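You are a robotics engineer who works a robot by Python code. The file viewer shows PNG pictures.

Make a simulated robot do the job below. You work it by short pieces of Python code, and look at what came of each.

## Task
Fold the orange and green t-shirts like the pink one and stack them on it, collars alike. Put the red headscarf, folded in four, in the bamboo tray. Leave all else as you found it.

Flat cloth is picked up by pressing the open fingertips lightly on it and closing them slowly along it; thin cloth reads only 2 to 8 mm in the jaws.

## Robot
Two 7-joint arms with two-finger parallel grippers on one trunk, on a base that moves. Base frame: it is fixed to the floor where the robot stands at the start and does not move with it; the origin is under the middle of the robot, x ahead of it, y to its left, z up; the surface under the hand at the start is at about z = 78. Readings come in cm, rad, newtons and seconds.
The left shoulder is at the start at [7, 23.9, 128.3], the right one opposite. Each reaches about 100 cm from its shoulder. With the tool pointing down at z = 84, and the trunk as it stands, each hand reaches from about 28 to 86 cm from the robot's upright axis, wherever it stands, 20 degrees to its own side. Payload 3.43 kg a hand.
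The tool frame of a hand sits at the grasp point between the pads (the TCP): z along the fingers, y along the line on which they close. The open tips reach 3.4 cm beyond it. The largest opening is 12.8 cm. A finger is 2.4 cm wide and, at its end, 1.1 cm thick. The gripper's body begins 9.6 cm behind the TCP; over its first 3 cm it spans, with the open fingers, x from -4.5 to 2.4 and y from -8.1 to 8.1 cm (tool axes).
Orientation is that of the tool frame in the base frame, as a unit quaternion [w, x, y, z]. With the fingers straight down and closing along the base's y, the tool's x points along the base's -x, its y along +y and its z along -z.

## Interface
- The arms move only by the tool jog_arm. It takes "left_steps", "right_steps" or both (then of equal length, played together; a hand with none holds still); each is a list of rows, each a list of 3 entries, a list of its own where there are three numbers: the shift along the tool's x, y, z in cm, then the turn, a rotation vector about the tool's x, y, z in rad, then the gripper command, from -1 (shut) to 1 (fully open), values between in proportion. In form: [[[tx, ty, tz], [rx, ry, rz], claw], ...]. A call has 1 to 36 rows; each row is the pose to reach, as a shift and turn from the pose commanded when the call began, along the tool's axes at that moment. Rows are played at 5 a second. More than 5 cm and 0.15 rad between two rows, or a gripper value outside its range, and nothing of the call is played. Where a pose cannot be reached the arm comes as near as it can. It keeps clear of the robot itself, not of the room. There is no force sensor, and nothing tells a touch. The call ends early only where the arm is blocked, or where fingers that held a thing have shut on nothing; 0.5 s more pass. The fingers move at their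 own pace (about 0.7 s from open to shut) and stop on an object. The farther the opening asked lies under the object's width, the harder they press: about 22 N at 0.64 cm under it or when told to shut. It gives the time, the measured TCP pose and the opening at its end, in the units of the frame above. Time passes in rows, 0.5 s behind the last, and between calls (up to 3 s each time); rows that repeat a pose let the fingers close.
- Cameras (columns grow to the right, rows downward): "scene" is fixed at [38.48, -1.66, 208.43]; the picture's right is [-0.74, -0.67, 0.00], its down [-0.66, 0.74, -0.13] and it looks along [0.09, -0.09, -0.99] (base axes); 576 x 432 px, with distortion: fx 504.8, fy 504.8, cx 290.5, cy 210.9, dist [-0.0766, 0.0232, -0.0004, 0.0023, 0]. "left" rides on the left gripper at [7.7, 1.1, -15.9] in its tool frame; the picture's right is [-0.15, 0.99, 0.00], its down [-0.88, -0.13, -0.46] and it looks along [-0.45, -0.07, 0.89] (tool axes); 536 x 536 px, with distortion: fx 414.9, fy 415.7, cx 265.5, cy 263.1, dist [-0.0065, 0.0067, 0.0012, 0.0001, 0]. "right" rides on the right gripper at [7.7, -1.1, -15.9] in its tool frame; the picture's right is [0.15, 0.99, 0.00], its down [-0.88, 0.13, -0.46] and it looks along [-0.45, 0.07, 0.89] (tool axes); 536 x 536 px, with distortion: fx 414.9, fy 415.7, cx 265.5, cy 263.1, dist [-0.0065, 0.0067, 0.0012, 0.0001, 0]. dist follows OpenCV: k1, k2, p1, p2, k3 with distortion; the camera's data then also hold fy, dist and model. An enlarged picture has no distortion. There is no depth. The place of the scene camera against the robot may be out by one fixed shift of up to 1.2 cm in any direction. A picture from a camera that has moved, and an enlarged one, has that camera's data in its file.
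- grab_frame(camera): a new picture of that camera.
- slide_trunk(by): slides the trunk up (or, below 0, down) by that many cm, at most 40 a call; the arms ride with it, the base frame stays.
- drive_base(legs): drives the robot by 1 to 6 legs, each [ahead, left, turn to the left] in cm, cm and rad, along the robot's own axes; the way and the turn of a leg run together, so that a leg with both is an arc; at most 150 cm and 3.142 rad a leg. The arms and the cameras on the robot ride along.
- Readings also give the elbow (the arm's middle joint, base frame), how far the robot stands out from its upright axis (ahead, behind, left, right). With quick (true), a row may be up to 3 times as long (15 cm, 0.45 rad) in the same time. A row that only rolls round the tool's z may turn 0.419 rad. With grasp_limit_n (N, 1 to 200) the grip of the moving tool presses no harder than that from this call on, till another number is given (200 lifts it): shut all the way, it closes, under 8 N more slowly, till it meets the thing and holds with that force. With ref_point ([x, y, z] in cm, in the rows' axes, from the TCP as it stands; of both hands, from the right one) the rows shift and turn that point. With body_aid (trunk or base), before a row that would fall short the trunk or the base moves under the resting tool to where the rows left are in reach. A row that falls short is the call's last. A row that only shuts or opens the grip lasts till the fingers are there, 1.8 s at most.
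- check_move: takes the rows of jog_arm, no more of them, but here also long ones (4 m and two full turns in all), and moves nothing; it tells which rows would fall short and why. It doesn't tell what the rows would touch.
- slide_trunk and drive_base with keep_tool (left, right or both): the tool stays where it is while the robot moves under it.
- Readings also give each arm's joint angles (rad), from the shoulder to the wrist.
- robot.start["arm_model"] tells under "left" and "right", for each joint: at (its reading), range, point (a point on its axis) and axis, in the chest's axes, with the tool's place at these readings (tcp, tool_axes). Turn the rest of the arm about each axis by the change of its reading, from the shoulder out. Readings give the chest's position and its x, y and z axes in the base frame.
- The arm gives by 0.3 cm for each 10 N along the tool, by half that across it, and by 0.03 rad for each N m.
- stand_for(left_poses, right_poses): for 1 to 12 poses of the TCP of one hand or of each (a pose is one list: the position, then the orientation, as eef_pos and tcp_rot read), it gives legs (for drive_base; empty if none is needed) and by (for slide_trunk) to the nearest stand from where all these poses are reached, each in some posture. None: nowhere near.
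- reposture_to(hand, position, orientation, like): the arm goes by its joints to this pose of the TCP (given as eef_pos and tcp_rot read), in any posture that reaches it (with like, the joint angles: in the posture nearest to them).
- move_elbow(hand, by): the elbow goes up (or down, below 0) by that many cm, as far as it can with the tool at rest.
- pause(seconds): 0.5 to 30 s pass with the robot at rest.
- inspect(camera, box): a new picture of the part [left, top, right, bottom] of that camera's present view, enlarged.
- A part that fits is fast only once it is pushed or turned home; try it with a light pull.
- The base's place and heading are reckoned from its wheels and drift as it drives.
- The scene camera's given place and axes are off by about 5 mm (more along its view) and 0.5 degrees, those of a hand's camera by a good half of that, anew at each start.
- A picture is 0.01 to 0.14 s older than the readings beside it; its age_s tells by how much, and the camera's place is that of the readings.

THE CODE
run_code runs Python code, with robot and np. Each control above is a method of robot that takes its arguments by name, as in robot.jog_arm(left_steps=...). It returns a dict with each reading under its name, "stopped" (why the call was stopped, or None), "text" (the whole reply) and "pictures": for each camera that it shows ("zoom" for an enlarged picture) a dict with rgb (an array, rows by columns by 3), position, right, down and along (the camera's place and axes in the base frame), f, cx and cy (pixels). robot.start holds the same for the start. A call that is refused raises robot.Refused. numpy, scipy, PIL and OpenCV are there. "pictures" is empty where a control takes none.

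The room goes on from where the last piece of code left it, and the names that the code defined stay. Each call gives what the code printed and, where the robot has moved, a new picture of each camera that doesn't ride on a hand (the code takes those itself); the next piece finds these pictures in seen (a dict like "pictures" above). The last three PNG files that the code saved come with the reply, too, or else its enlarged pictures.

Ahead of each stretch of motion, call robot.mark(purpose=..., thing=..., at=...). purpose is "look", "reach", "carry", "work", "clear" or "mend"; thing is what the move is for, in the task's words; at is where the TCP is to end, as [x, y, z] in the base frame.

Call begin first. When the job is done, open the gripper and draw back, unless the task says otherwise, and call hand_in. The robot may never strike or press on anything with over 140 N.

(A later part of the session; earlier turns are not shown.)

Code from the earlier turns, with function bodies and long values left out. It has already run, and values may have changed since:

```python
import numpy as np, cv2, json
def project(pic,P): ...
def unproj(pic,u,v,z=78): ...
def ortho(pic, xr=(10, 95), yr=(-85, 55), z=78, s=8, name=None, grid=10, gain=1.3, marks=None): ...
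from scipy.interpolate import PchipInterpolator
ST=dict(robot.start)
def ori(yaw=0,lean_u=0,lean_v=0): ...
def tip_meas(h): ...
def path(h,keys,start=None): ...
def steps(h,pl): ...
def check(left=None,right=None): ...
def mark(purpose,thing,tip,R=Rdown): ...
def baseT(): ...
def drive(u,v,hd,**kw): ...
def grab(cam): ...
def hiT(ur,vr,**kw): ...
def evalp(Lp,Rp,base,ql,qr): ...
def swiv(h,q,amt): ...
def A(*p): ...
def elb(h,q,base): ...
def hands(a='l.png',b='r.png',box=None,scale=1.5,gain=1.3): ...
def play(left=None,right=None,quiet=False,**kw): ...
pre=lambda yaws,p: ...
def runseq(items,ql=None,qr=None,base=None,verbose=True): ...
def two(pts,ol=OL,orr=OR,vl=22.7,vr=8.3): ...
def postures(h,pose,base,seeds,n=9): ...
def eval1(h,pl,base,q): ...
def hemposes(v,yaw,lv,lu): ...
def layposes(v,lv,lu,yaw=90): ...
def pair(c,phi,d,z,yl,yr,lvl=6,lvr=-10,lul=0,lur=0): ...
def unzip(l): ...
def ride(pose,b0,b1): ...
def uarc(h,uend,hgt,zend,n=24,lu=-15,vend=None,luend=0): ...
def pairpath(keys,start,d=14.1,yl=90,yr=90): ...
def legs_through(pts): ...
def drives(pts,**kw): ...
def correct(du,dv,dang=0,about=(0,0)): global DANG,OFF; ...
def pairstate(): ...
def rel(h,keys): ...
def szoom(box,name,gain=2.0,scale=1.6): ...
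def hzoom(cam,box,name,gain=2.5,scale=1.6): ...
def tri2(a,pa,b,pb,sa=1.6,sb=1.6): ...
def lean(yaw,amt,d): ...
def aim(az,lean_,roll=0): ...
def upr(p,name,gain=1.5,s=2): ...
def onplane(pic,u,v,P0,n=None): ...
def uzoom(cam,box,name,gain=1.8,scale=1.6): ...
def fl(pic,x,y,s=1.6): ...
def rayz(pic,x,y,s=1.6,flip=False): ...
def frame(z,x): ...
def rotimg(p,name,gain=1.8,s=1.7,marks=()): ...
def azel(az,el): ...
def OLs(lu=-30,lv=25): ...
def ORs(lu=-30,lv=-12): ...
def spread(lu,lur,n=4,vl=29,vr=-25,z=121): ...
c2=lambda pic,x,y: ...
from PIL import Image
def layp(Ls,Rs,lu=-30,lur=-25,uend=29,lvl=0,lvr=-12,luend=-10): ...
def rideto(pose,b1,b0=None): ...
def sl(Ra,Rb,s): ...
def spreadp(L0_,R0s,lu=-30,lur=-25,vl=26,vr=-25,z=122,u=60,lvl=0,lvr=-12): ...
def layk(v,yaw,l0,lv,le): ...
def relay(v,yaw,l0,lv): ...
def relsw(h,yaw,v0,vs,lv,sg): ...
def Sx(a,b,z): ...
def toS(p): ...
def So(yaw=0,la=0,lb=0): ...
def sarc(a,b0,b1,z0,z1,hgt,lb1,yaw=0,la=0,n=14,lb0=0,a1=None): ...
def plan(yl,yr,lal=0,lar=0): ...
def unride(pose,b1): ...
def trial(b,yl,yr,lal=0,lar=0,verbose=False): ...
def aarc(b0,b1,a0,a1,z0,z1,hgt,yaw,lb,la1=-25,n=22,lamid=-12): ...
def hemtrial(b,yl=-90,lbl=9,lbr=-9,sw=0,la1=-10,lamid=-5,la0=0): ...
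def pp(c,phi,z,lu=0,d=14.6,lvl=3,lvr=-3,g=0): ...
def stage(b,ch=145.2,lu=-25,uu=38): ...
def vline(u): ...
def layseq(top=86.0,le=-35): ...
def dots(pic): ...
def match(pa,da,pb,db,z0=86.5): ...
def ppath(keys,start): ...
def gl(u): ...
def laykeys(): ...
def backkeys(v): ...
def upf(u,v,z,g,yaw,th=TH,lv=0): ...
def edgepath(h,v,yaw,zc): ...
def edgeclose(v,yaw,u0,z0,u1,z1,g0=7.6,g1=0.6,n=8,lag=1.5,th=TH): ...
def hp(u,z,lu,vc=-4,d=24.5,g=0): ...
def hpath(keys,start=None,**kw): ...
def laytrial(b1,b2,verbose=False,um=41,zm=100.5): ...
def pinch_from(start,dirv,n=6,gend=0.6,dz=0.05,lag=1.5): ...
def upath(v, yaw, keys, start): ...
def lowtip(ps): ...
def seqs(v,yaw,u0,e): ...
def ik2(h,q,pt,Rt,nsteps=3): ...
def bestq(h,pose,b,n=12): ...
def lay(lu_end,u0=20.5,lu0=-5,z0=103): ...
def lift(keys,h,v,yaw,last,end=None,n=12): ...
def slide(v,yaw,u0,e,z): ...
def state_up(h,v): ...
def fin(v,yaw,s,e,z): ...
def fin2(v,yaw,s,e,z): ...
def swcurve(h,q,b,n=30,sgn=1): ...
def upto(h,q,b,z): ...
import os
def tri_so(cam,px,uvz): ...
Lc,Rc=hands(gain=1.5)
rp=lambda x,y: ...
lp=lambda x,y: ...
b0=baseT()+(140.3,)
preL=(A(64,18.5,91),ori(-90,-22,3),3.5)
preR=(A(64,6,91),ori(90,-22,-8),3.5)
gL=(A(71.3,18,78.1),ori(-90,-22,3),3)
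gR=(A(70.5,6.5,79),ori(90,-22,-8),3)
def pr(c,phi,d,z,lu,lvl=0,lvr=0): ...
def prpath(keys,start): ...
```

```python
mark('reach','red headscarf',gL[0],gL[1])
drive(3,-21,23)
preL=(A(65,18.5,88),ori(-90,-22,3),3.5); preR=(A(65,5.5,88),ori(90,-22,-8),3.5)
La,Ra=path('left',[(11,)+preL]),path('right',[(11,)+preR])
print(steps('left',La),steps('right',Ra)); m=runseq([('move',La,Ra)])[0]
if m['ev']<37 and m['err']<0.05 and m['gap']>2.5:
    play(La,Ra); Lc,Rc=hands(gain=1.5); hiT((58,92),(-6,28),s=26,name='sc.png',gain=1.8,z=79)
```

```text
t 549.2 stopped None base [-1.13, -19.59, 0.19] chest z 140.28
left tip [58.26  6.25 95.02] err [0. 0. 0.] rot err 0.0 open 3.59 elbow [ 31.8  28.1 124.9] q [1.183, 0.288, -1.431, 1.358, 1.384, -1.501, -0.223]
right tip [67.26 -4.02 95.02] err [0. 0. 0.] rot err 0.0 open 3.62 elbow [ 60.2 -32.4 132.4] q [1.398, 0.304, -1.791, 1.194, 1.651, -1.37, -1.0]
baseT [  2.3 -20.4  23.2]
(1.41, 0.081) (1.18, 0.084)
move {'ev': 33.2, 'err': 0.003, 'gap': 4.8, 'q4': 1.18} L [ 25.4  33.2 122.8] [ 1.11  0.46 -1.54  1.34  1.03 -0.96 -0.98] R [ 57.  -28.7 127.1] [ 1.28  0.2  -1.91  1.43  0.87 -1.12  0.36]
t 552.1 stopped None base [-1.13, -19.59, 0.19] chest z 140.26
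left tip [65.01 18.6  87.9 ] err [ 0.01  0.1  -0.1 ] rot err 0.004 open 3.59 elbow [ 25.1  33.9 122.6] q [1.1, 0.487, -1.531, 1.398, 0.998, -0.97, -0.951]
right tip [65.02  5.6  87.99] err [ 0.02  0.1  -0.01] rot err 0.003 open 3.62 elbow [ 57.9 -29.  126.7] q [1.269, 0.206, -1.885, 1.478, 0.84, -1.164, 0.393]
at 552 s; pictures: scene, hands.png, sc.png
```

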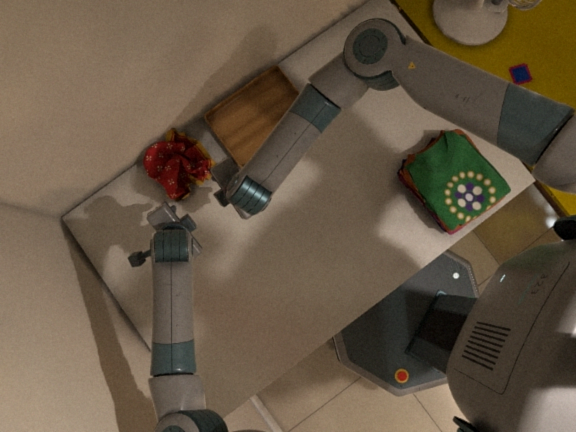

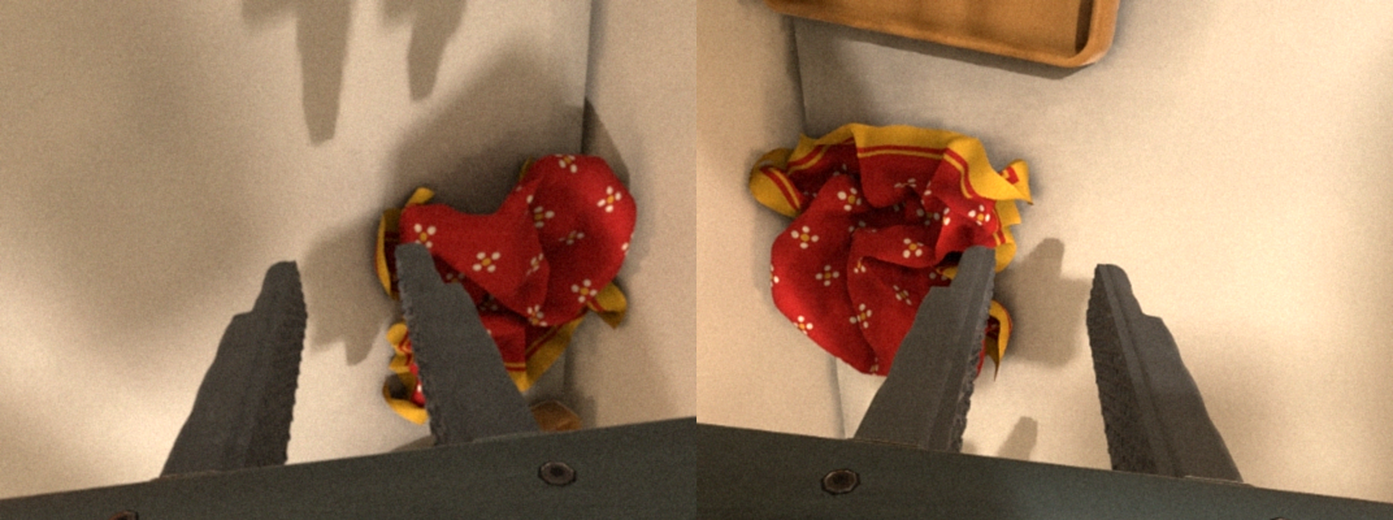

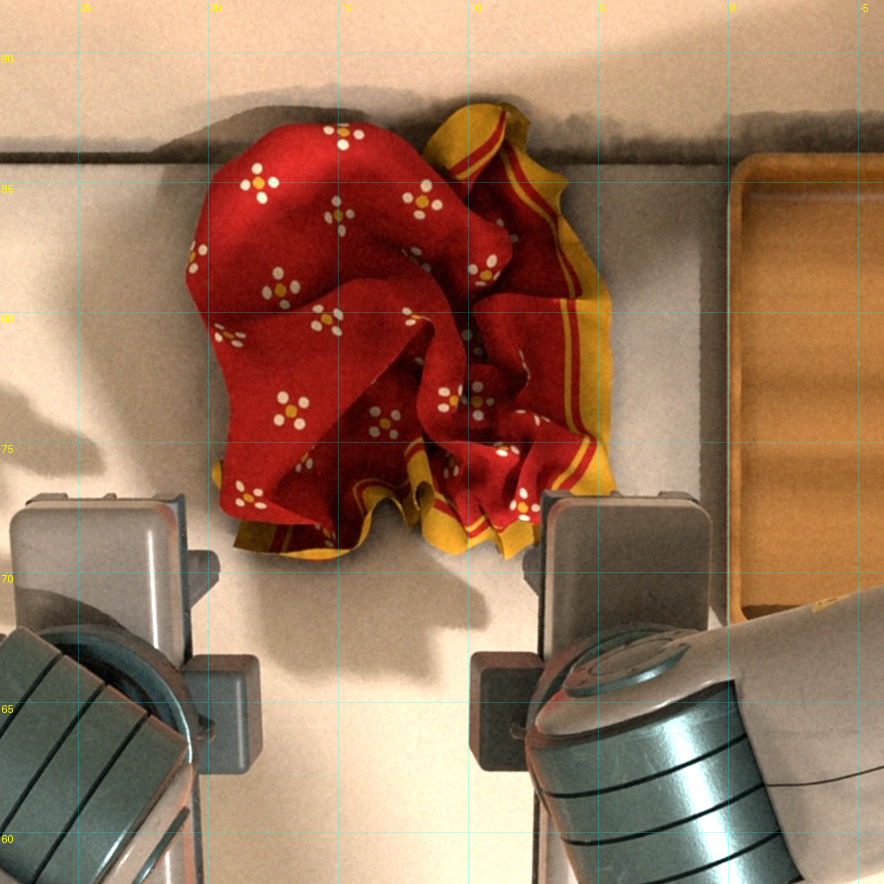

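```python
ZL=hzoom('left',(270,120,400,250),'z1.png',gain=2.6); ZR=hzoom('right',(160,85,290,215),'z2.png',gain=2.2)
ZL2=hzoom('left',(275,225,375,325),'za.png',gain=2.2); ZR2=hzoom('right',(180,205,280,305),'zb.png',gain=2.8)
Image.fromarray(np.hstack([np.array(Image.open('za.png').convert('RGB')),np.array(Image.open('zb.png').convert('RGB'))])).save('z3.png')
os.remove('za.png'); os.remove('zb.png')
print(Lc['position'],Rc['position'])
```

```text
[ 58.92  27.36 105.85] [ 59.01  -4.75 105.12]
at 552 s; pictures: z1.png, z2.png, z3.png
```

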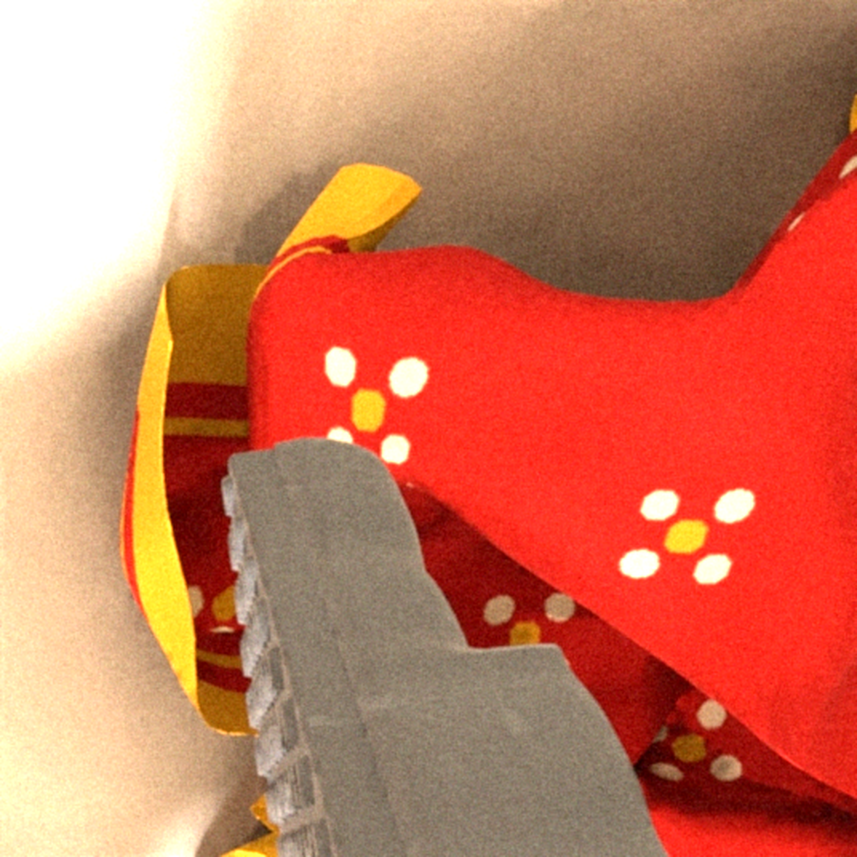

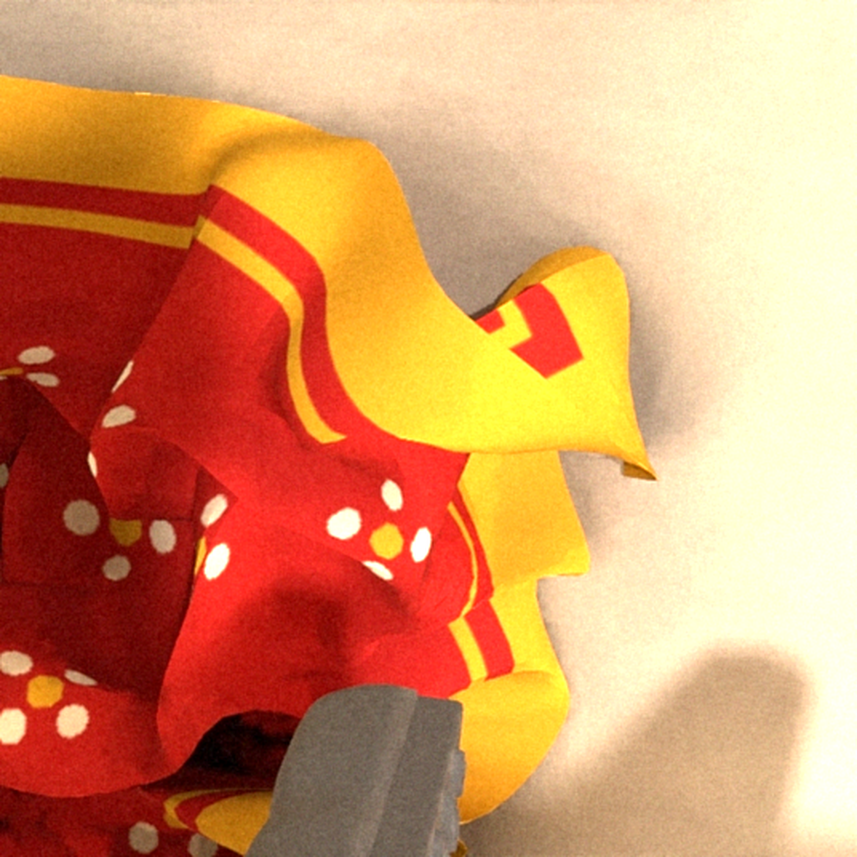

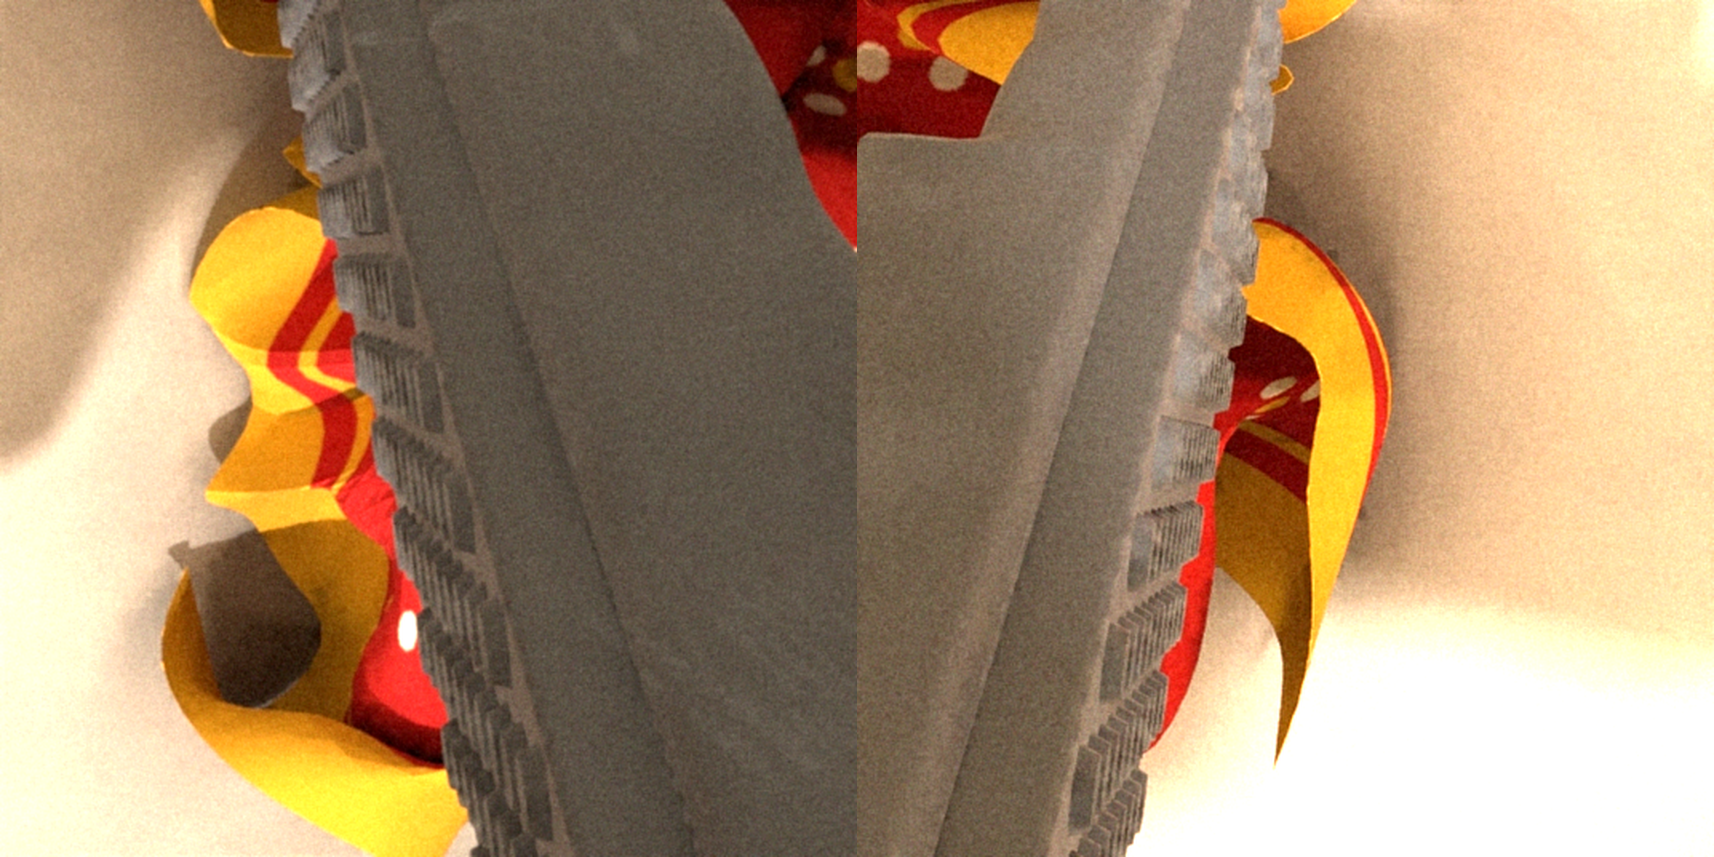

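```python
print('L tip',tri2(ZL,(165,290),ZR2,(1278-857,765)))
print('R tip',tri2(ZR,(655,478),ZL2,(188,570)))
print('edge peak',tri2(ZR,(588,572),ZL2,(208,495)))
Sc=grab('scene')
z=lambda x,y:(x/1.6,y/1.6)
print('L tip scene',tri_so(ZL,z(165,290),(70.7,19.0,80)),tri_so(ZR2,z(1278-857,765),(70.7,19.0,80)))
print('R tip scene',tri_so(ZR,z(655,478),(69.55,6.95,80)),tri_so(ZL2,z(188,570),(69.55,6.95,80)))
print('flower L',tri_so(ZL,z(368,410),(72.9,18.45,79)),'flower R',tri_so(ZR,z(387,540),(72.5,7.9,79)))
print('flower mid',tri2(Lc,(487/1.3,261/1.3),Rc,((903-696.8)/1.3,296/1.3),1,1),tri_so(Lc,lp(487,261),(76.2,16.8,79)))
print('flower far',tri2(Lc,(610/1.3,199/1.3),Rc,((803-696.8)/1.3,326/1.3),1,1),tri_so(Lc,lp(610,199),(85,18.1,79)),tri_so(Rc,rp(803,326),(85,18.1,79)))
print('flower far2',tri2(Lc,(586/1.3,291/1.3),Rc,((805-696.8)/1.3,237/1.3),1,1),tri_so(Lc,lp(586,291),(84.3,11.8,79)),tri_so(Rc,rp(805,237),(84.3,11.8,79)))
for nm,pic,pts in (('ZL',ZL,[(165,290),(180,267),(255,267),(165,385),(165,437),(122,530),(195,700),(170,340)]),('ZR',ZR,[(655,478),(582,357),(605,252),(628,330),(560,452),(440,448),(520,290)])):
    for p in pts: print(nm,p,[unproj(pic,p[0]/1.6,p[1]/1.6,zz)[:2].round(1) for zz in (78.1,79,80,81)])
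```

```text
L tip (array([70.71, 18.47, 79.35]), [0.14, 0.14])
R tip (array([70.3 ,  6.45, 77.37]), [0.32, 0.32])
edge peak (array([70.62,  7.54, 77.82]), [0.14, 0.14])
L tip scene (array([70.44, 18.89, 80.57]), [0.12, 0.12]) (array([71.01, 19.16, 78.52]), [0.07, 0.07])
R tip scene (array([70.54,  6.98, 75.9 ]), [0.01, 0.01]) (array([70.14,  6.99, 78.23]), [0.15, 0.15])
flower L (array([71.64, 17.96, 82.77]), [0.26, 0.26]) flower R (array([72.93,  7.86, 77.82]), [0.13, 0.13])
flower mid (array([77.43, 13.86, 79.61]), [0.06, 0.06]) (array([74.5 , 16.25, 84.02]), [0.25, 0.25])
flower far (array([83.66, 16.87, 82.52]), [0.07, 0.07]) (array([83.19, 17.43, 83.34]), [0.34, 0.34]) (array([84.22, 17.71, 81.69]), [0.23, 0.23])
flower far2 (array([83.45, 10.69, 81.51]), [0.11, 0.11]) (array([82.81, 11.47, 82.55]), [0.26, 0.26]) (array([84.  , 11.49, 80.52]), [0.34, 0.34])
ZL (165, 290) [array([71.4, 18. ]), array([71. , 18.3]), array([70.6, 18.7]), array([70.1, 19. ])]
ZL (180, 267) [array([71.7, 18.2]), array([71.2, 18.5]), array([70.8, 18.9]), array([70.3, 19.2])]
ZL (255, 267) [array([72.6, 18. ]), array([72.1, 18.3]), array([71.6, 18.7]), array([71.2, 19. ])]
ZL (165, 385) [array([71.3, 16.9]), array([70.9, 17.3]), array([70.5, 17.6]), array([70., 18.])]
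ZL (165, 437) [array([71.2, 16.3]), array([70.8, 16.7]), array([70.4, 17.1]), array([70. , 17.5])]
ZL (122, 530) [array([70.6, 15.4]), array([70.2, 15.7]), array([69.8, 16.2]), array([69.4, 16.6])]
ZL (195, 700) [array([71.3, 12.9]), array([70.9, 13.4]), array([70.4, 13.9]), array([70. , 14.4])]
ZL (170, 340) [array([71.4, 17.4]), array([71. , 17.8]), array([70.6, 18.1]), array([70.1, 18.5])]
ZR (655, 478) [array([69.7,  6.1]), array([69.3,  5.7]), array([68.9,  5.3]), array([68.5,  4.9])]
ZR (582, 357) [array([70.7,  5. ]), array([70.3,  4.7]), array([69.9,  4.3]), array([69.4,  3.9])]
ZR (605, 252) [array([70.5,  3.8]), array([70.1,  3.5]), array([69.7,  3.2]), array([69.3,  2.9])]
ZR (628, 330) [array([70.2,  4.6]), array([69.8,  4.3]), array([69.4,  3.9]), array([69. ,  3.6])]
ZR (560, 452) [array([70.8,  6.1]), array([70.4,  5.7]), array([70. ,  5.3]), array([69.6,  4.9])]
ZR (440, 448) [array([72.3,  6.4]), array([71.9,  6. ]), array([71.4,  5.6]), array([70.9,  5.2])]
ZR (520, 290) [array([71.5,  4.4]), array([71.1,  4.1]), array([70.6,  3.8]), array([70.1,  3.5])]
at 552 s; pictures: none, as the robot has not moved
```

```python
def fingerpts(h,g=None):
    p,R=tip_meas(h); g=ST[h+'_opening'] if g is None else g
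    return {(sx,sy):p+R@A(1.2*sx,sy*g/2,0) for sx in (1,-1) for sy in (1,-1)}
for h,Z in (('left',ZL),('right',ZR)):
    print(h,{k:(project(Z,v)*1.6).round(0) for k,v in fingerpts(h).items()})
# table features: tray's outer corner etc.
def sray(u,v,z0,z): 
    o=Sc['position']; return o+(A(u,v,z0)-o)*(z-o[2])/(z0-o[2])
for p in [(375,145),(415,240),(440,295),(490,335),(545,378),(655,478),(582,357),(605,252),(470,452),(400,437)]:
    print(p,[(zz,tuple(unproj(ZR,p[0]/1.6,p[1]/1.6,zz)[:2].round(1))) for zz in (78.1,79,80,81)])
for p in [(188,570),(165,650),(200,740),(260,805),(340,850),(220,705),(290,712),(350,720),(440,770)]:
    print(p,[(zz,tuple(unproj(ZL2,p[0]/1.6,p[1]/1.6,zz)[:2].round(1))) for zz in (78.1,79,80,81)])
o1=ortho(ZR,(67,75),(1,10),z=79,s=70,name='za.png',grid=1,gain=2.0); o2=ortho(ZL2,(67,75),(1,10),z=79,s=70,name='zb.png',grid=1,gain=2.0)
Image.fromarray(np.hstack([np.array(Image.open('za.png').convert('RGB')),np.array(Image.open('zb.png').convert('RGB'))])).save('z3.png'); os.remove('za.png'); os.remove('zb.png')
```

```text
left {(1, 1): array([182., 518.]), (1, -1): array([-296.,  586.]), (-1, 1): array([217., 812.]), (-1, -1): array([-237.,  873.])}
right {(1, 1): array([958., 824.]), (1, -1): array([476., 757.]), (-1, 1): array([ 901., 1111.]), (-1, -1): array([ 443., 1050.])}
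(375, 145) [(78.1, (np.float64(73.3), np.float64(3.3))), (79, (np.float64(72.8), np.float64(3.0))), (80, (np.float64(72.3), np.float64(2.7))), (81, (np.float64(71.8), np.float64(2.4)))]
(415, 240) [(78.1, (np.float64(72.8), np.float64(4.2))), (79, (np.float64(72.3), np.float64(3.9))), (80, (np.float64(71.8), np.float64(3.6))), (81, (np.float64(71.3), np.float64(3.2)))]
(440, 295) [(78.1, (np.float64(72.4), np.float64(4.7))), (79, (np.float64(72.0), np.float64(4.4))), (80, (np.float64(71.5), np.float64(4.0))), (81, (np.float64(71.0), np.float64(3.7)))]
(490, 335) [(78.1, (np.float64(71.8), np.float64(5.0))), (79, (np.float64(71.4), np.float64(4.7))), (80, (np.float64(70.9), np.float64(4.3))), (81, (np.float64(70.4), np.float64(4.0)))]
(545, 378) [(78.1, (np.float64(71.1), np.float64(5.3))), (79, (np.float64(70.7), np.float64(5.0))), (80, (np.float64(70.2), np.float64(4.6))), (81, (np.float64(69.8), np.float64(4.2)))]
(655, 478) [(78.1, (np.float64(69.7), np.float64(6.1))), (79, (np.float64(69.3), np.float64(5.7))), (80, (np.float64(68.9), np.float64(5.3))), (81, (np.float64(68.5), np.float64(4.9)))]
(582, 357) [(78.1, (np.float64(70.7), np.float64(5.0))), (79, (np.float64(70.3), np.float64(4.7))), (80, (np.float64(69.9), np.float64(4.3))), (81, (np.float64(69.4), np.float64(3.9)))]
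(605, 252) [(78.1, (np.float64(70.5), np.float64(3.8))), (79, (np.float64(70.1), np.float64(3.5))), (80, (np.float64(69.7), np.float64(3.2))), (81, (np.float64(69.3), np.float64(2.9)))]
(470, 452) [(78.1, (np.float64(71.9), np.float64(6.4))), (79, (np.float64(71.5), np.float64(6.0))), (80, (np.float64(71.0), np.float64(5.6))), (81, (np.float64(70.5), np.float64(5.2)))]
(400, 437) [(78.1, (np.float64(72.8), np.float64(6.4))), (79, (np.float64(72.4), np.float64(6.0))), (80, (np.float64(71.8), np.float64(5.6))), (81, (np.float64(71.3), np.float64(5.2)))]
(188, 570) [(78.1, (np.float64(70.3), np.float64(6.9))), (79, (np.float64(70.0), np.float64(7.6))), (80, (np.float64(69.6), np.float64(8.3))), (81, (np.float64(69.2), np.float64(9.0)))]
(165, 650) [(78.1, (np.float64(70.0), np.float64(6.0))), (79, (np.float64(69.6), np.float64(6.7))), (80, (np.float64(69.2), np.float64(7.5))), (81, (np.float64(68.8), np.float64(8.3)))]
(200, 740) [(78.1, (np.float64(70.2), np.float64(4.8))), (79, (np.float64(69.9), np.float64(5.5))), (80, (np.float64(69.5), np.float64(6.3))), (81, (np.float64(69.1), np.float64(7.1)))]
(260, 805) [(78.1, (np.float64(70.8), np.float64(3.7))), (79, (np.float64(70.5), np.float64(4.4))), (80, (np.float64(70.0), np.float64(5.3))), (81, (np.float64(69.6), np.float64(6.1)))]
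(340, 850) [(78.1, (np.float64(71.7), np.float64(2.7))), (79, (np.float64(71.3), np.float64(3.5))), (80, (np.float64(70.8), np.float64(4.4))), (81, (np.float64(70.4), np.float64(5.3)))]
(220, 705) [(78.1, (np.float64(70.5), np.float64(5.1))), (79, (np.float64(70.1), np.float64(5.8))), (80, (np.float64(69.7), np.float64(6.7))), (81, (np.float64(69.3), np.float64(7.5)))]
(290, 712) [(78.1, (np.float64(71.3), np.float64(4.7))), (79, (np.float64(70.9), np.float64(5.4))), (80, (np.float64(70.5), np.float64(6.3))), (81, (np.float64(70.0), np.float64(7.1)))]
(350, 720) [(78.1, (np.float64(72.0), np.float64(4.3))), (79, (np.float64(71.6), np.float64(5.1))), (80, (np.float64(71.1), np.float64(5.9))), (81, (np.float64(70.6), np.float64(6.7)))]
(440, 770) [(78.1, (np.float64(73.0), np.float64(3.2))), (79, (np.float64(72.5), np.float64(4.0))), (80, (np.float64(72.0), np.float64(4.9))), (81, (np.float64(71.5), np.float64(5.7)))]
at 552 s; pictures: z3.png
```

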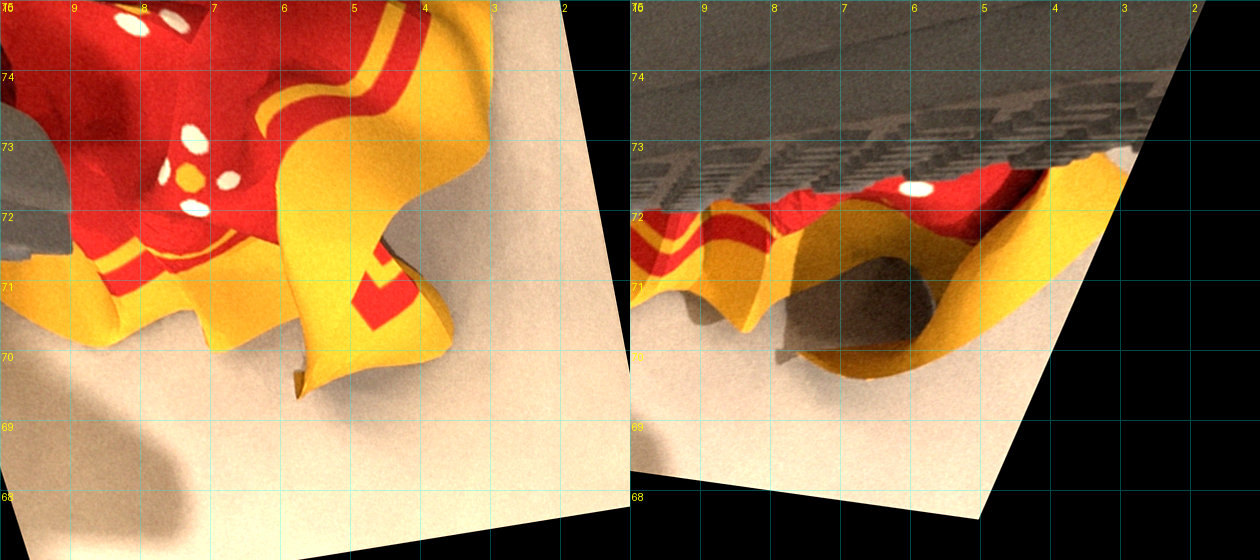

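```python
oL=ori(-90,-10,7); oR=ori(8,-15,-8)
La=path('left',[(8,A(67.3,18.3,82.0),ori(-90,-14,7),2.0),(4,A(69.9,18.2,80.9),oL,2.0),(4,A(70.05,18.2,78.75),oL,2.0)])
Ra=path('right',[(11,A(68.6,4.6,83.0),oR,3.6),(5,A(70.05,4.85,78.8),oR,3.6)])
check(La,Ra); print(runseq([('move',La,Ra)])[0])
for h,pl in (('left',La),('right',Ra)):
    p,R,g=pl[-1]; print(h,[(p+R@A(1.2*sx,sy*(g/2+t),0)).round(2) for sx in (1,-1) for sy in (1,-1) for t in (0,1.1)])
```

```text
every row is in reach {'left': (1.02, 0.019), 'right': (1.0, 0.131)}
move {'ev': 32.5, 'err': 0.019, 'gap': 4.3, 'q4': 0.32} L [ 34.8  16.4 120.3] [ 1.07  0.   -1.46  0.32  1.46 -0.96 -1.71] R [ 52.1 -28.3 117.3] [ 0.99  0.15 -1.53  0.98  0.86 -1.04  1.27]
{'ev': 32.5, 'err': 0.019, 'gap': 4.3, 'q4': 0.32}
left [array([71.05, 19.4 , 78.78]), array([72.13, 19.41, 78.97]), array([69.08, 19.38, 78.43]), array([67.99, 19.37, 78.24]), array([71.02, 17.02, 79.07]), array([72.11, 17.03, 79.26]), array([69.05, 17.  , 78.72]), array([67.97, 16.99, 78.53])]
right [array([68.63,  6.48, 78.65]), array([68.46,  7.56, 78.76]), array([69.18,  2.94, 78.29]), array([69.35,  1.85, 78.18]), array([70.92,  6.76, 79.31]), array([70.75,  7.85, 79.42]), array([71.47,  3.22, 78.95]), array([71.64,  2.14, 78.84])]
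at 552 s; pictures: scene
```

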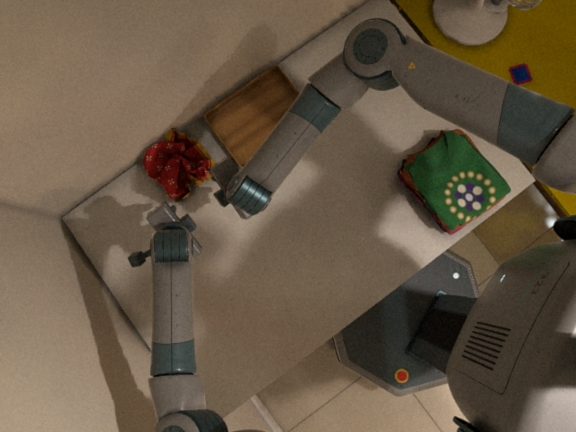

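```python
oL=ori(-90,-14,4); oR=ori(8,-15,-8)
La=path('left',[(8,A(67.3,18.3,82.0),ori(-90,-16,4),2.0),(4,A(69.8,18.2,80.8),oL,2.0),(4,A(70.05,18.2,78.85),oL,2.0)])
Ra=path('right',[(11,A(68.6,4.6,83.0),oR,3.6),(5,A(70.05,4.85,78.85),oR,3.6)])
m=runseq([('move',La,Ra)])[0]; print(m)
if m['gap']>2.5:
    play(La,Ra); Lc,Rc=hands(gain=1.8)
    ZL=hzoom('left',(190,130,350,290),'z1.png',gain=2.6); ZR=hzoom('right',(170,120,370,320),'z2.png',gain=2.2)
```

```text
move {'ev': 32.6, 'err': 0.003, 'gap': 3.5, 'q4': 0.56} L [ 32.9  19.9 119.4] [ 1.05  0.1  -1.48  0.56  1.31 -0.91 -1.5 ] R [ 52.1 -28.3 117.3] [ 0.99  0.15 -1.53  0.98  0.86 -1.04  1.27]
{'ev': 32.6, 'err': 0.003, 'gap': 3.5, 'q4': 0.56}
t 555.8 stopped None base [-1.13, -19.59, 0.19] chest z 140.21
left tip [70.28 18.3  78.69] err [ 0.23  0.1  -0.16] rot err 0.005 open 1.89 elbow [ 32.5  22.1 119.1] q [1.047, 0.154, -1.478, 0.681, 1.262, -0.92, -1.428]
right tip [70.06  4.88 78.74] err [ 0.01  0.03 -0.11] rot err 0.002 open 3.62 elbow [ 53.2 -29.2 117.1] q [0.995, 0.169, -1.532, 1.051, 0.831, -1.061, 1.325]
at 556 s; pictures: scene, hands.png, z1.png, z2.png
```

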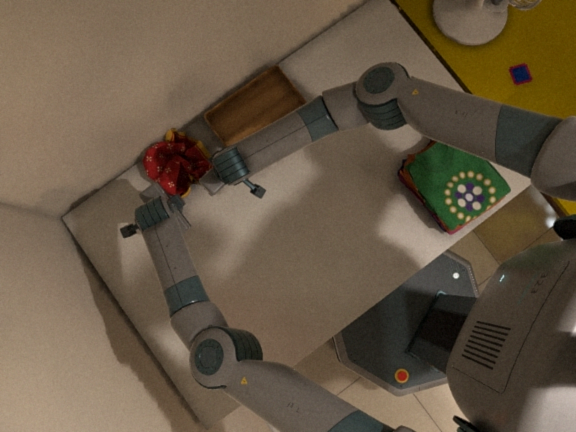

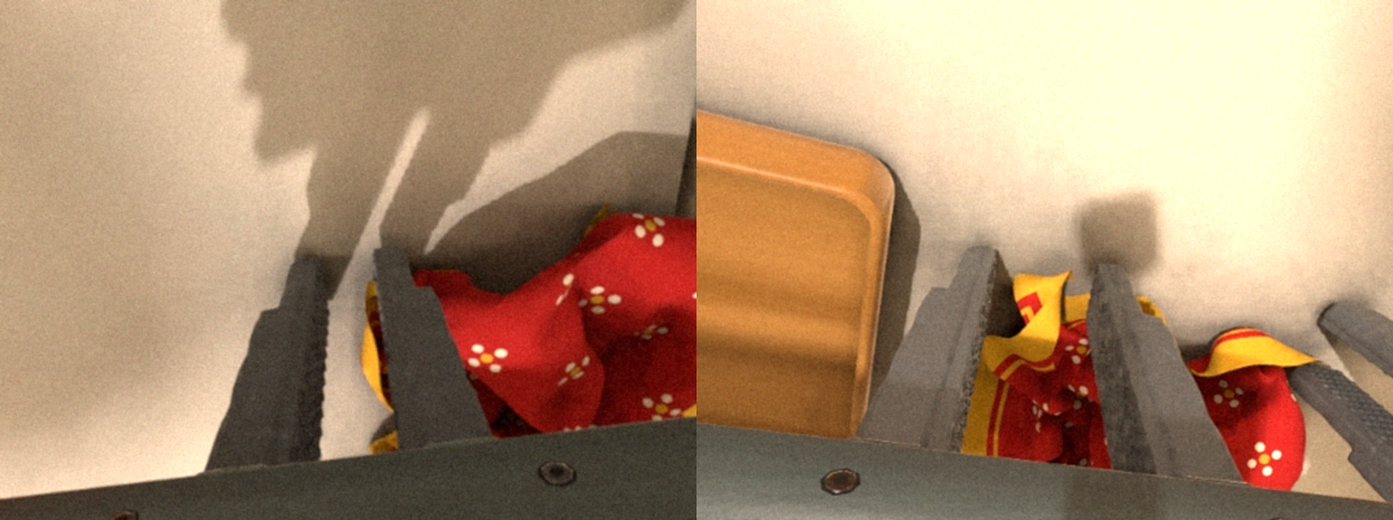

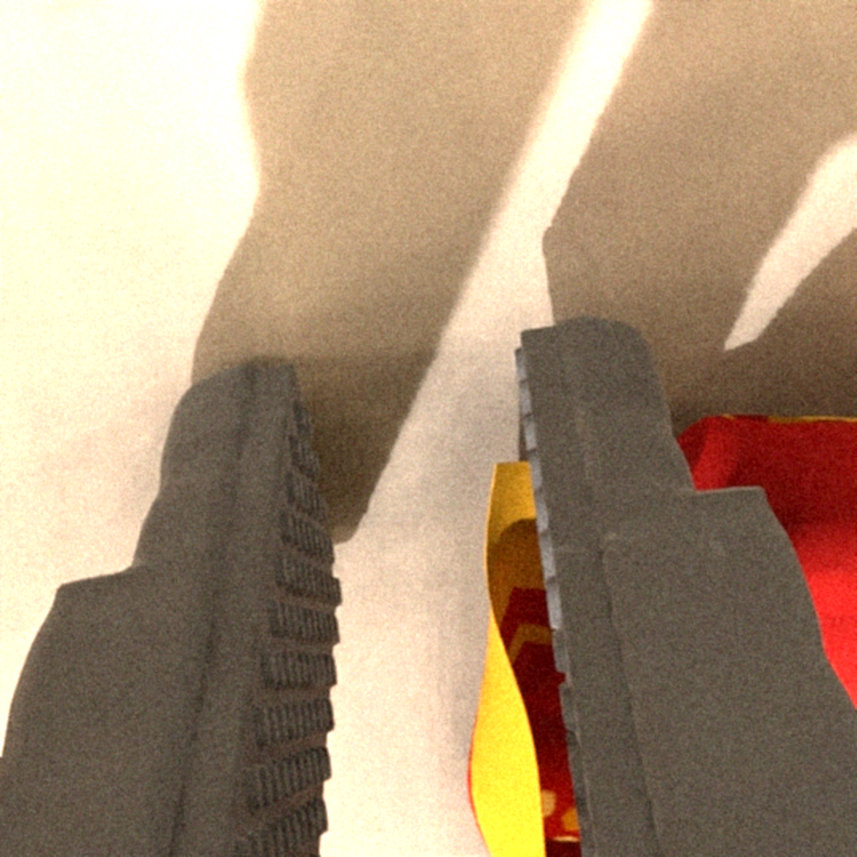

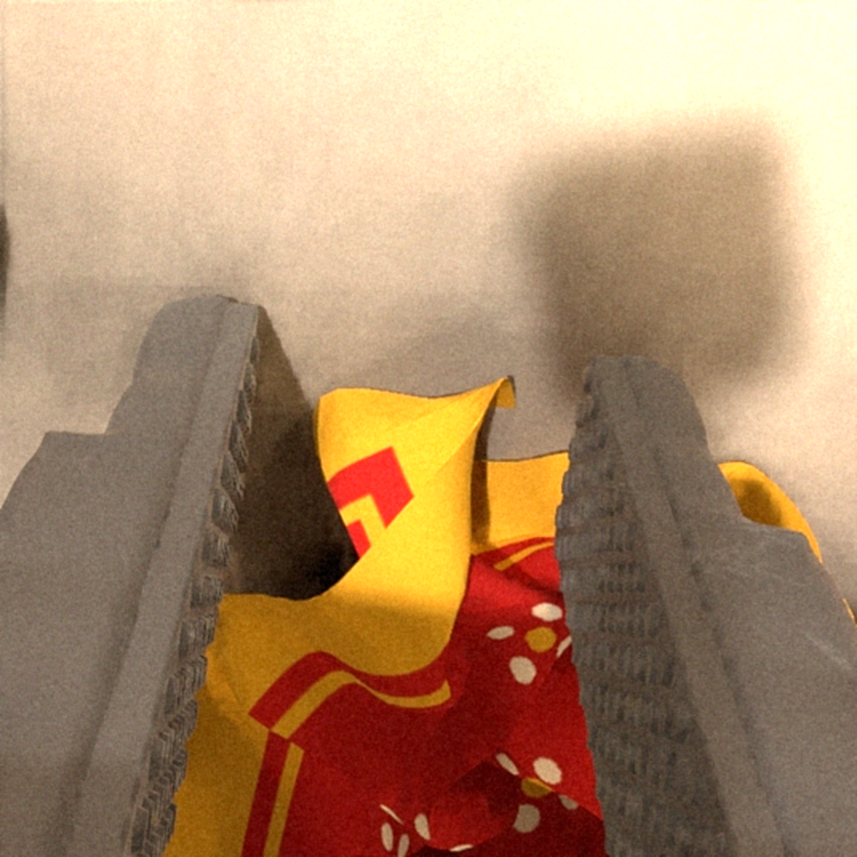

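```python
Lp=path('left',[(5,A(70.45,18.2,78.75),oL,0.0),(3,None,None,0.0)])
Rp=path('right',[(6,A(70.15,4.9,78.8),oR,0.0),(2,None,None,0.0)])
play(Lp,Rp); Lc,Rc=hands(gain=1.8)
ZL=hzoom('left',(190,130,350,290),'z1.png',gain=2.6); ZR=hzoom('right',(170,120,370,320),'z2.png',gain=2.2)
```

```text
t 564.2 stopped None base [-1.13, -19.59, 0.19] chest z 140.21
left tip [70.45 18.25 78.67] err [-0.    0.05 -0.08] rot err 0.006 open 0.16 elbow [ 32.7  21.6 119.1] q [1.047, 0.141, -1.47, 0.654, 1.269, -0.925, -1.449]
right tip [70.16  4.94 78.8 ] err [ 0.01  0.04 -0.  ] rot err 0.008 open 0.19 elbow [ 53.2 -28.9 117.1] q [0.997, 0.164, -1.532, 1.044, 0.831, -1.07, 1.321]
at 564 s; pictures: scene, hands.png, z1.png, z2.png
```

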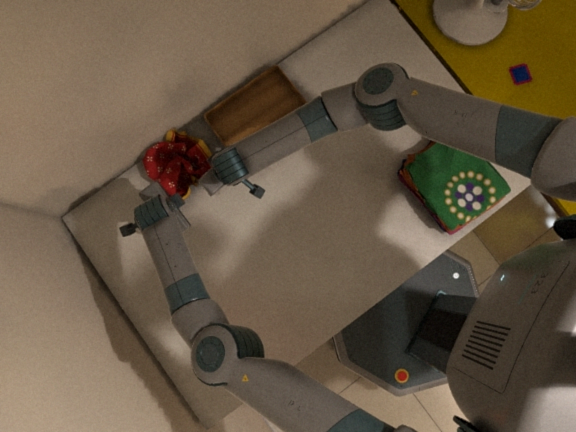

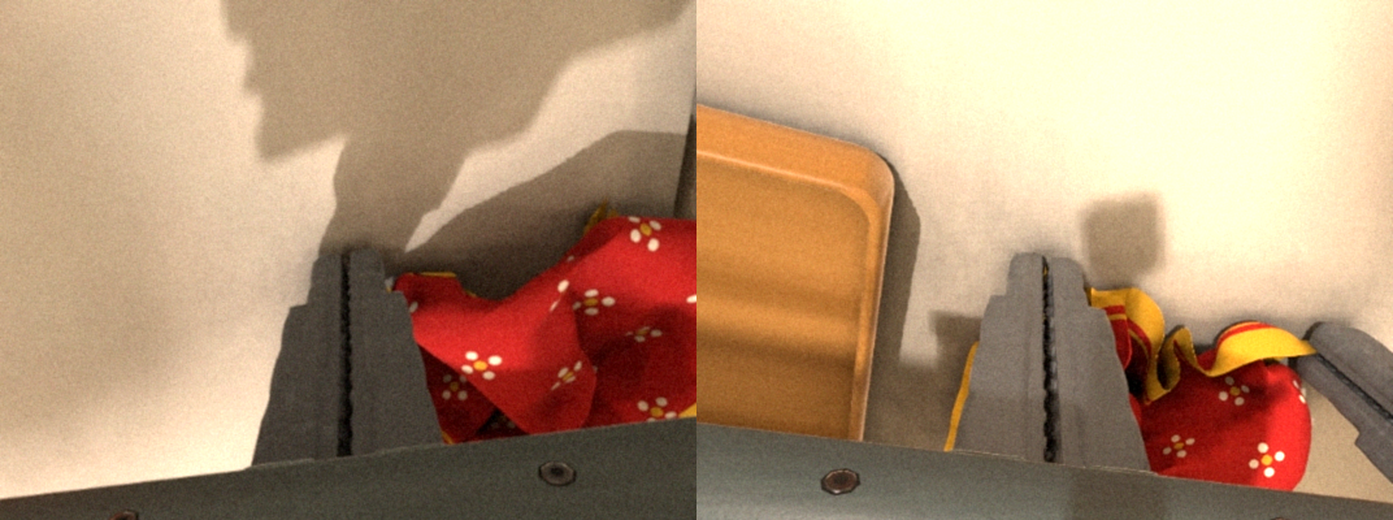

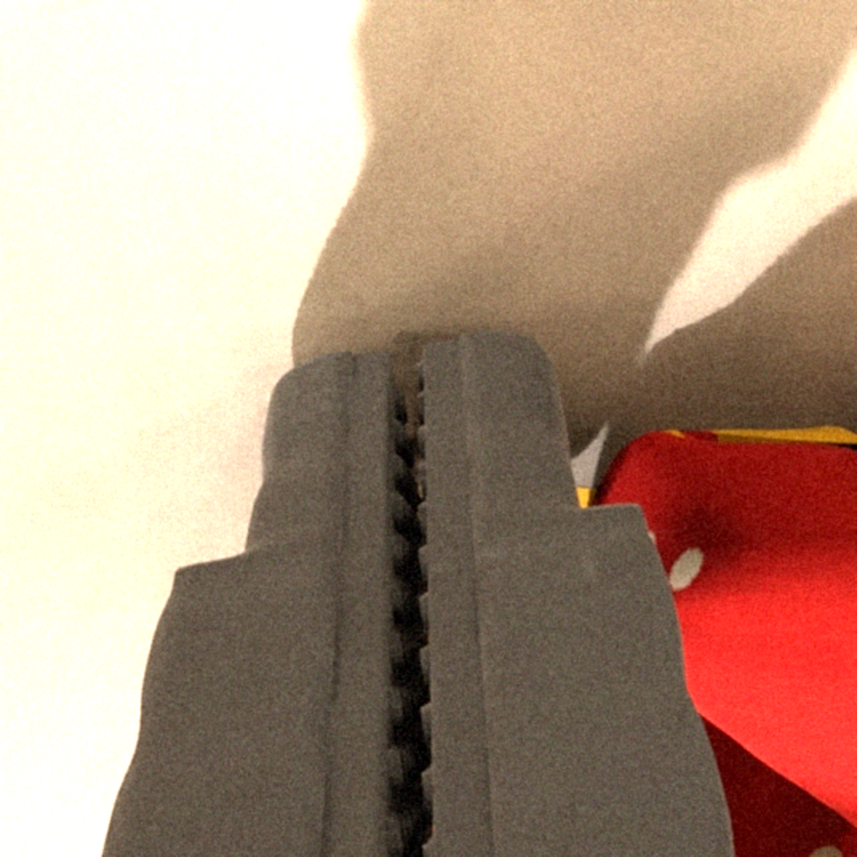

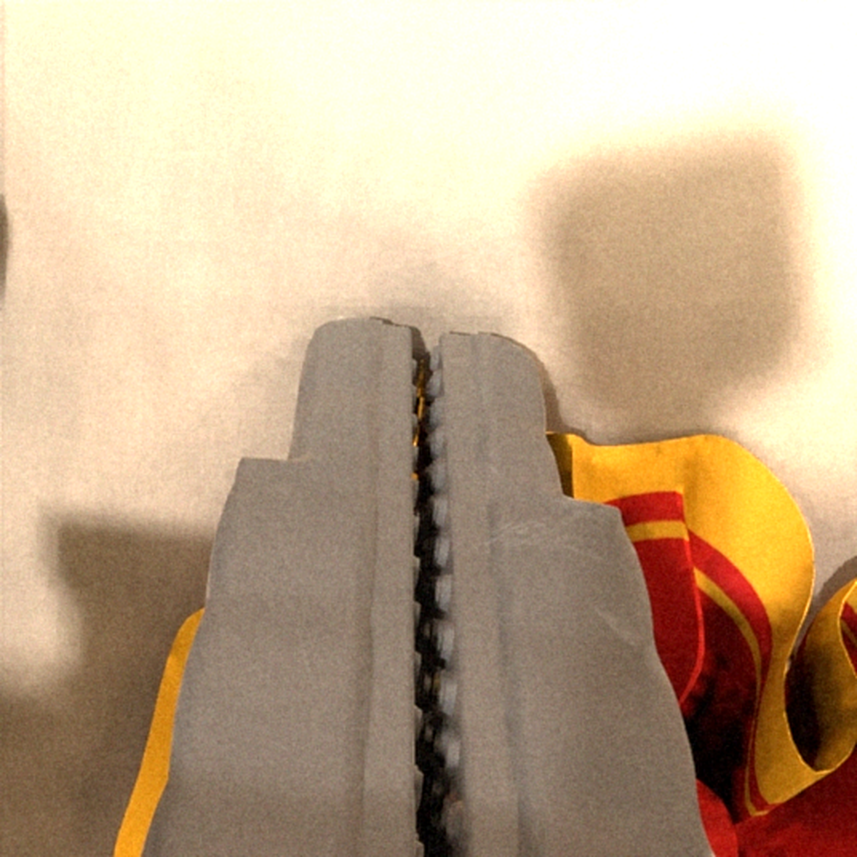

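```python
Lp=path('left',[(5,A(68,18.2,84.5),ori(-88,-16,3),0),(9,A(57,15,98),ori(-75,-18,0),0)])
Rp=path('right',[(5,A(68,3.5,84.5),ori(15,-15,-8),0),(9,A(61,-6.5,98),ori(55,-15,-6),0)])
print(steps('left',Lp),steps('right',Rp)); m=runseq([('move',Lp,Rp)])[0]
mark('work','red headscarf',Lp[-1][0],Lp[-1][1])
if m['ev']<37.5 and m['gap']>2.5:
    play(Lp,Rp); Lc,Rc=hands(gain=1.5); hiT((40,92),(-20,32),s=16,name='sc.png',gain=1.6,z=85)
```

```text
(2.45, 0.025) (2.53, 0.078)
move {'ev': 37.0, 'err': 0.003, 'gap': 3.5, 'q4': 0.62} L [ 23.   37.  126.5] [ 1.19  0.57 -1.49  1.78  1.   -1.3  -0.47] R [ 59.1 -42.3 129.4] [ 1.29  0.53 -1.66  1.91  0.98 -1.4   0.9 ]
t 568.3 stopped None base [-1.13, -19.59, 0.19] chest z 140.25
left tip [56.99 15.1  97.94] err [-0.01  0.1  -0.06] rot err 0.004 open 0.16 elbow [ 23.3  37.6 127.3] q [1.21, 0.593, -1.52, 1.833, 0.997, -1.292, -0.436]
right tip [61.01 -6.46 97.95] err [ 0.01  0.04 -0.05] rot err 0.004 open 0.19 elbow [ 60.1 -42.2 129.2] q [1.288, 0.527, -1.662, 1.948, 0.969, -1.429, 0.944]
at 569 s; pictures: scene, hands.png, sc.png
```

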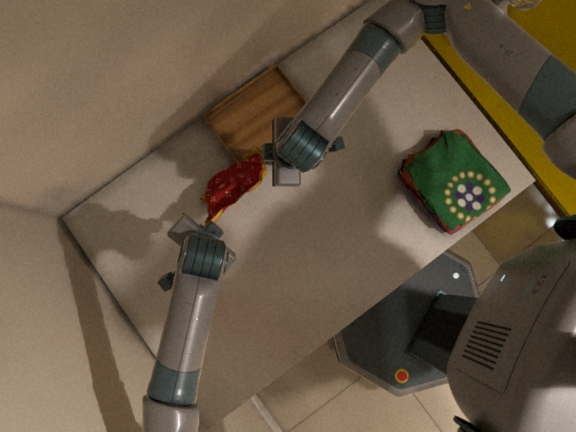

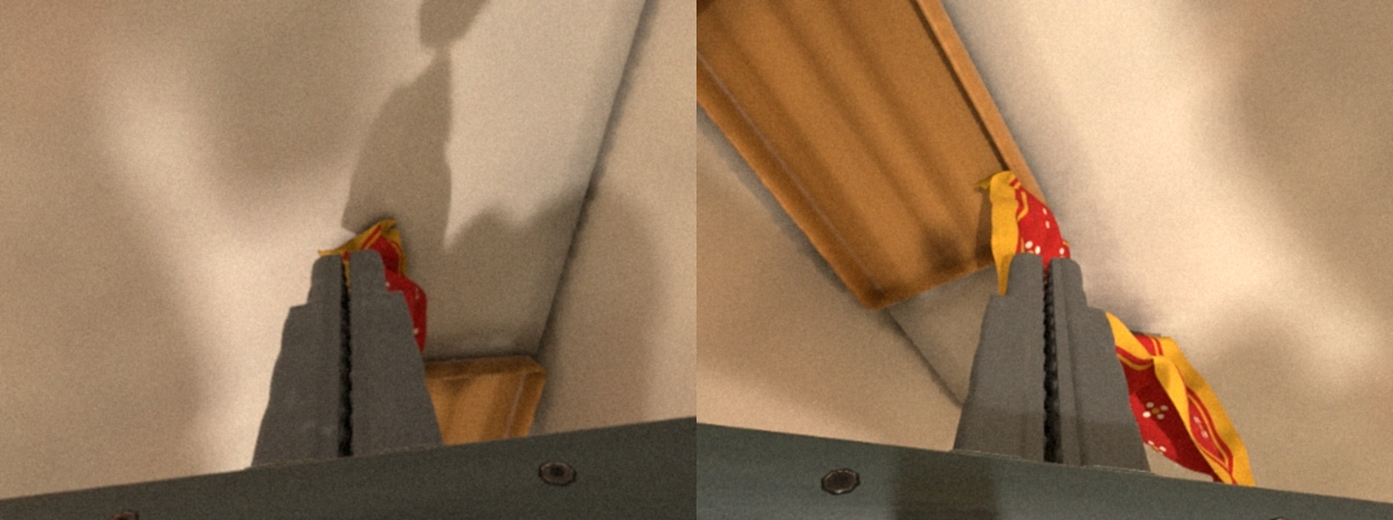

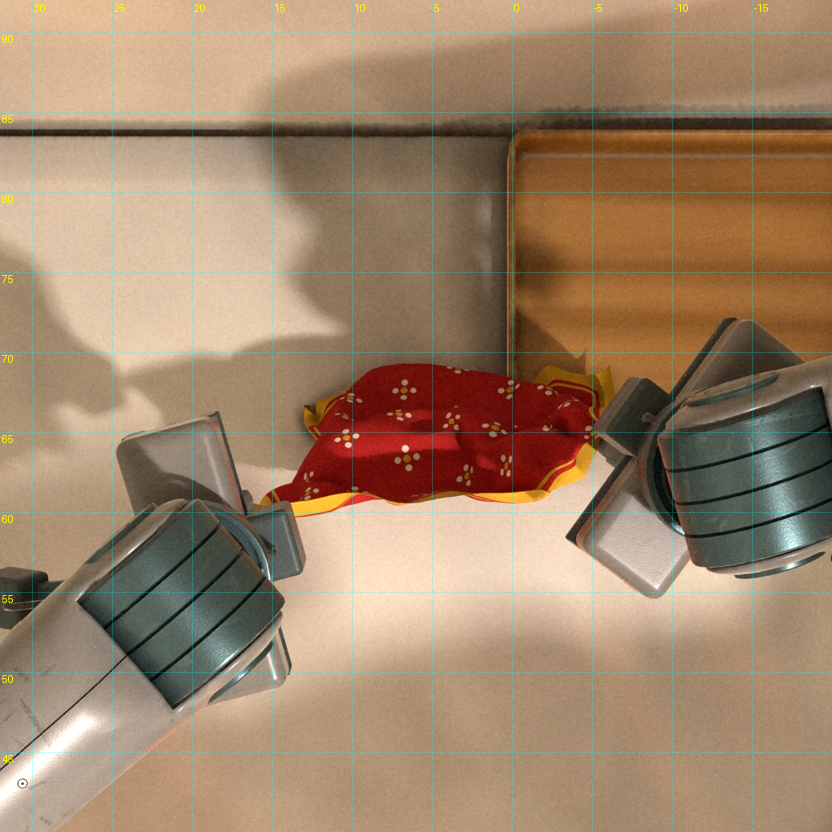

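```python
ZS=szoom((185,130,295,240),'z1.png',gain=2.6)
ZR=hzoom('right',(190,110,490,410),'z2.png',gain=2.0); ZL=hzoom('left',(200,140,400,340),'z3.png',gain=2.4)
```

```text
at 569 s; pictures: z1.png, z2.png, z3.png
```

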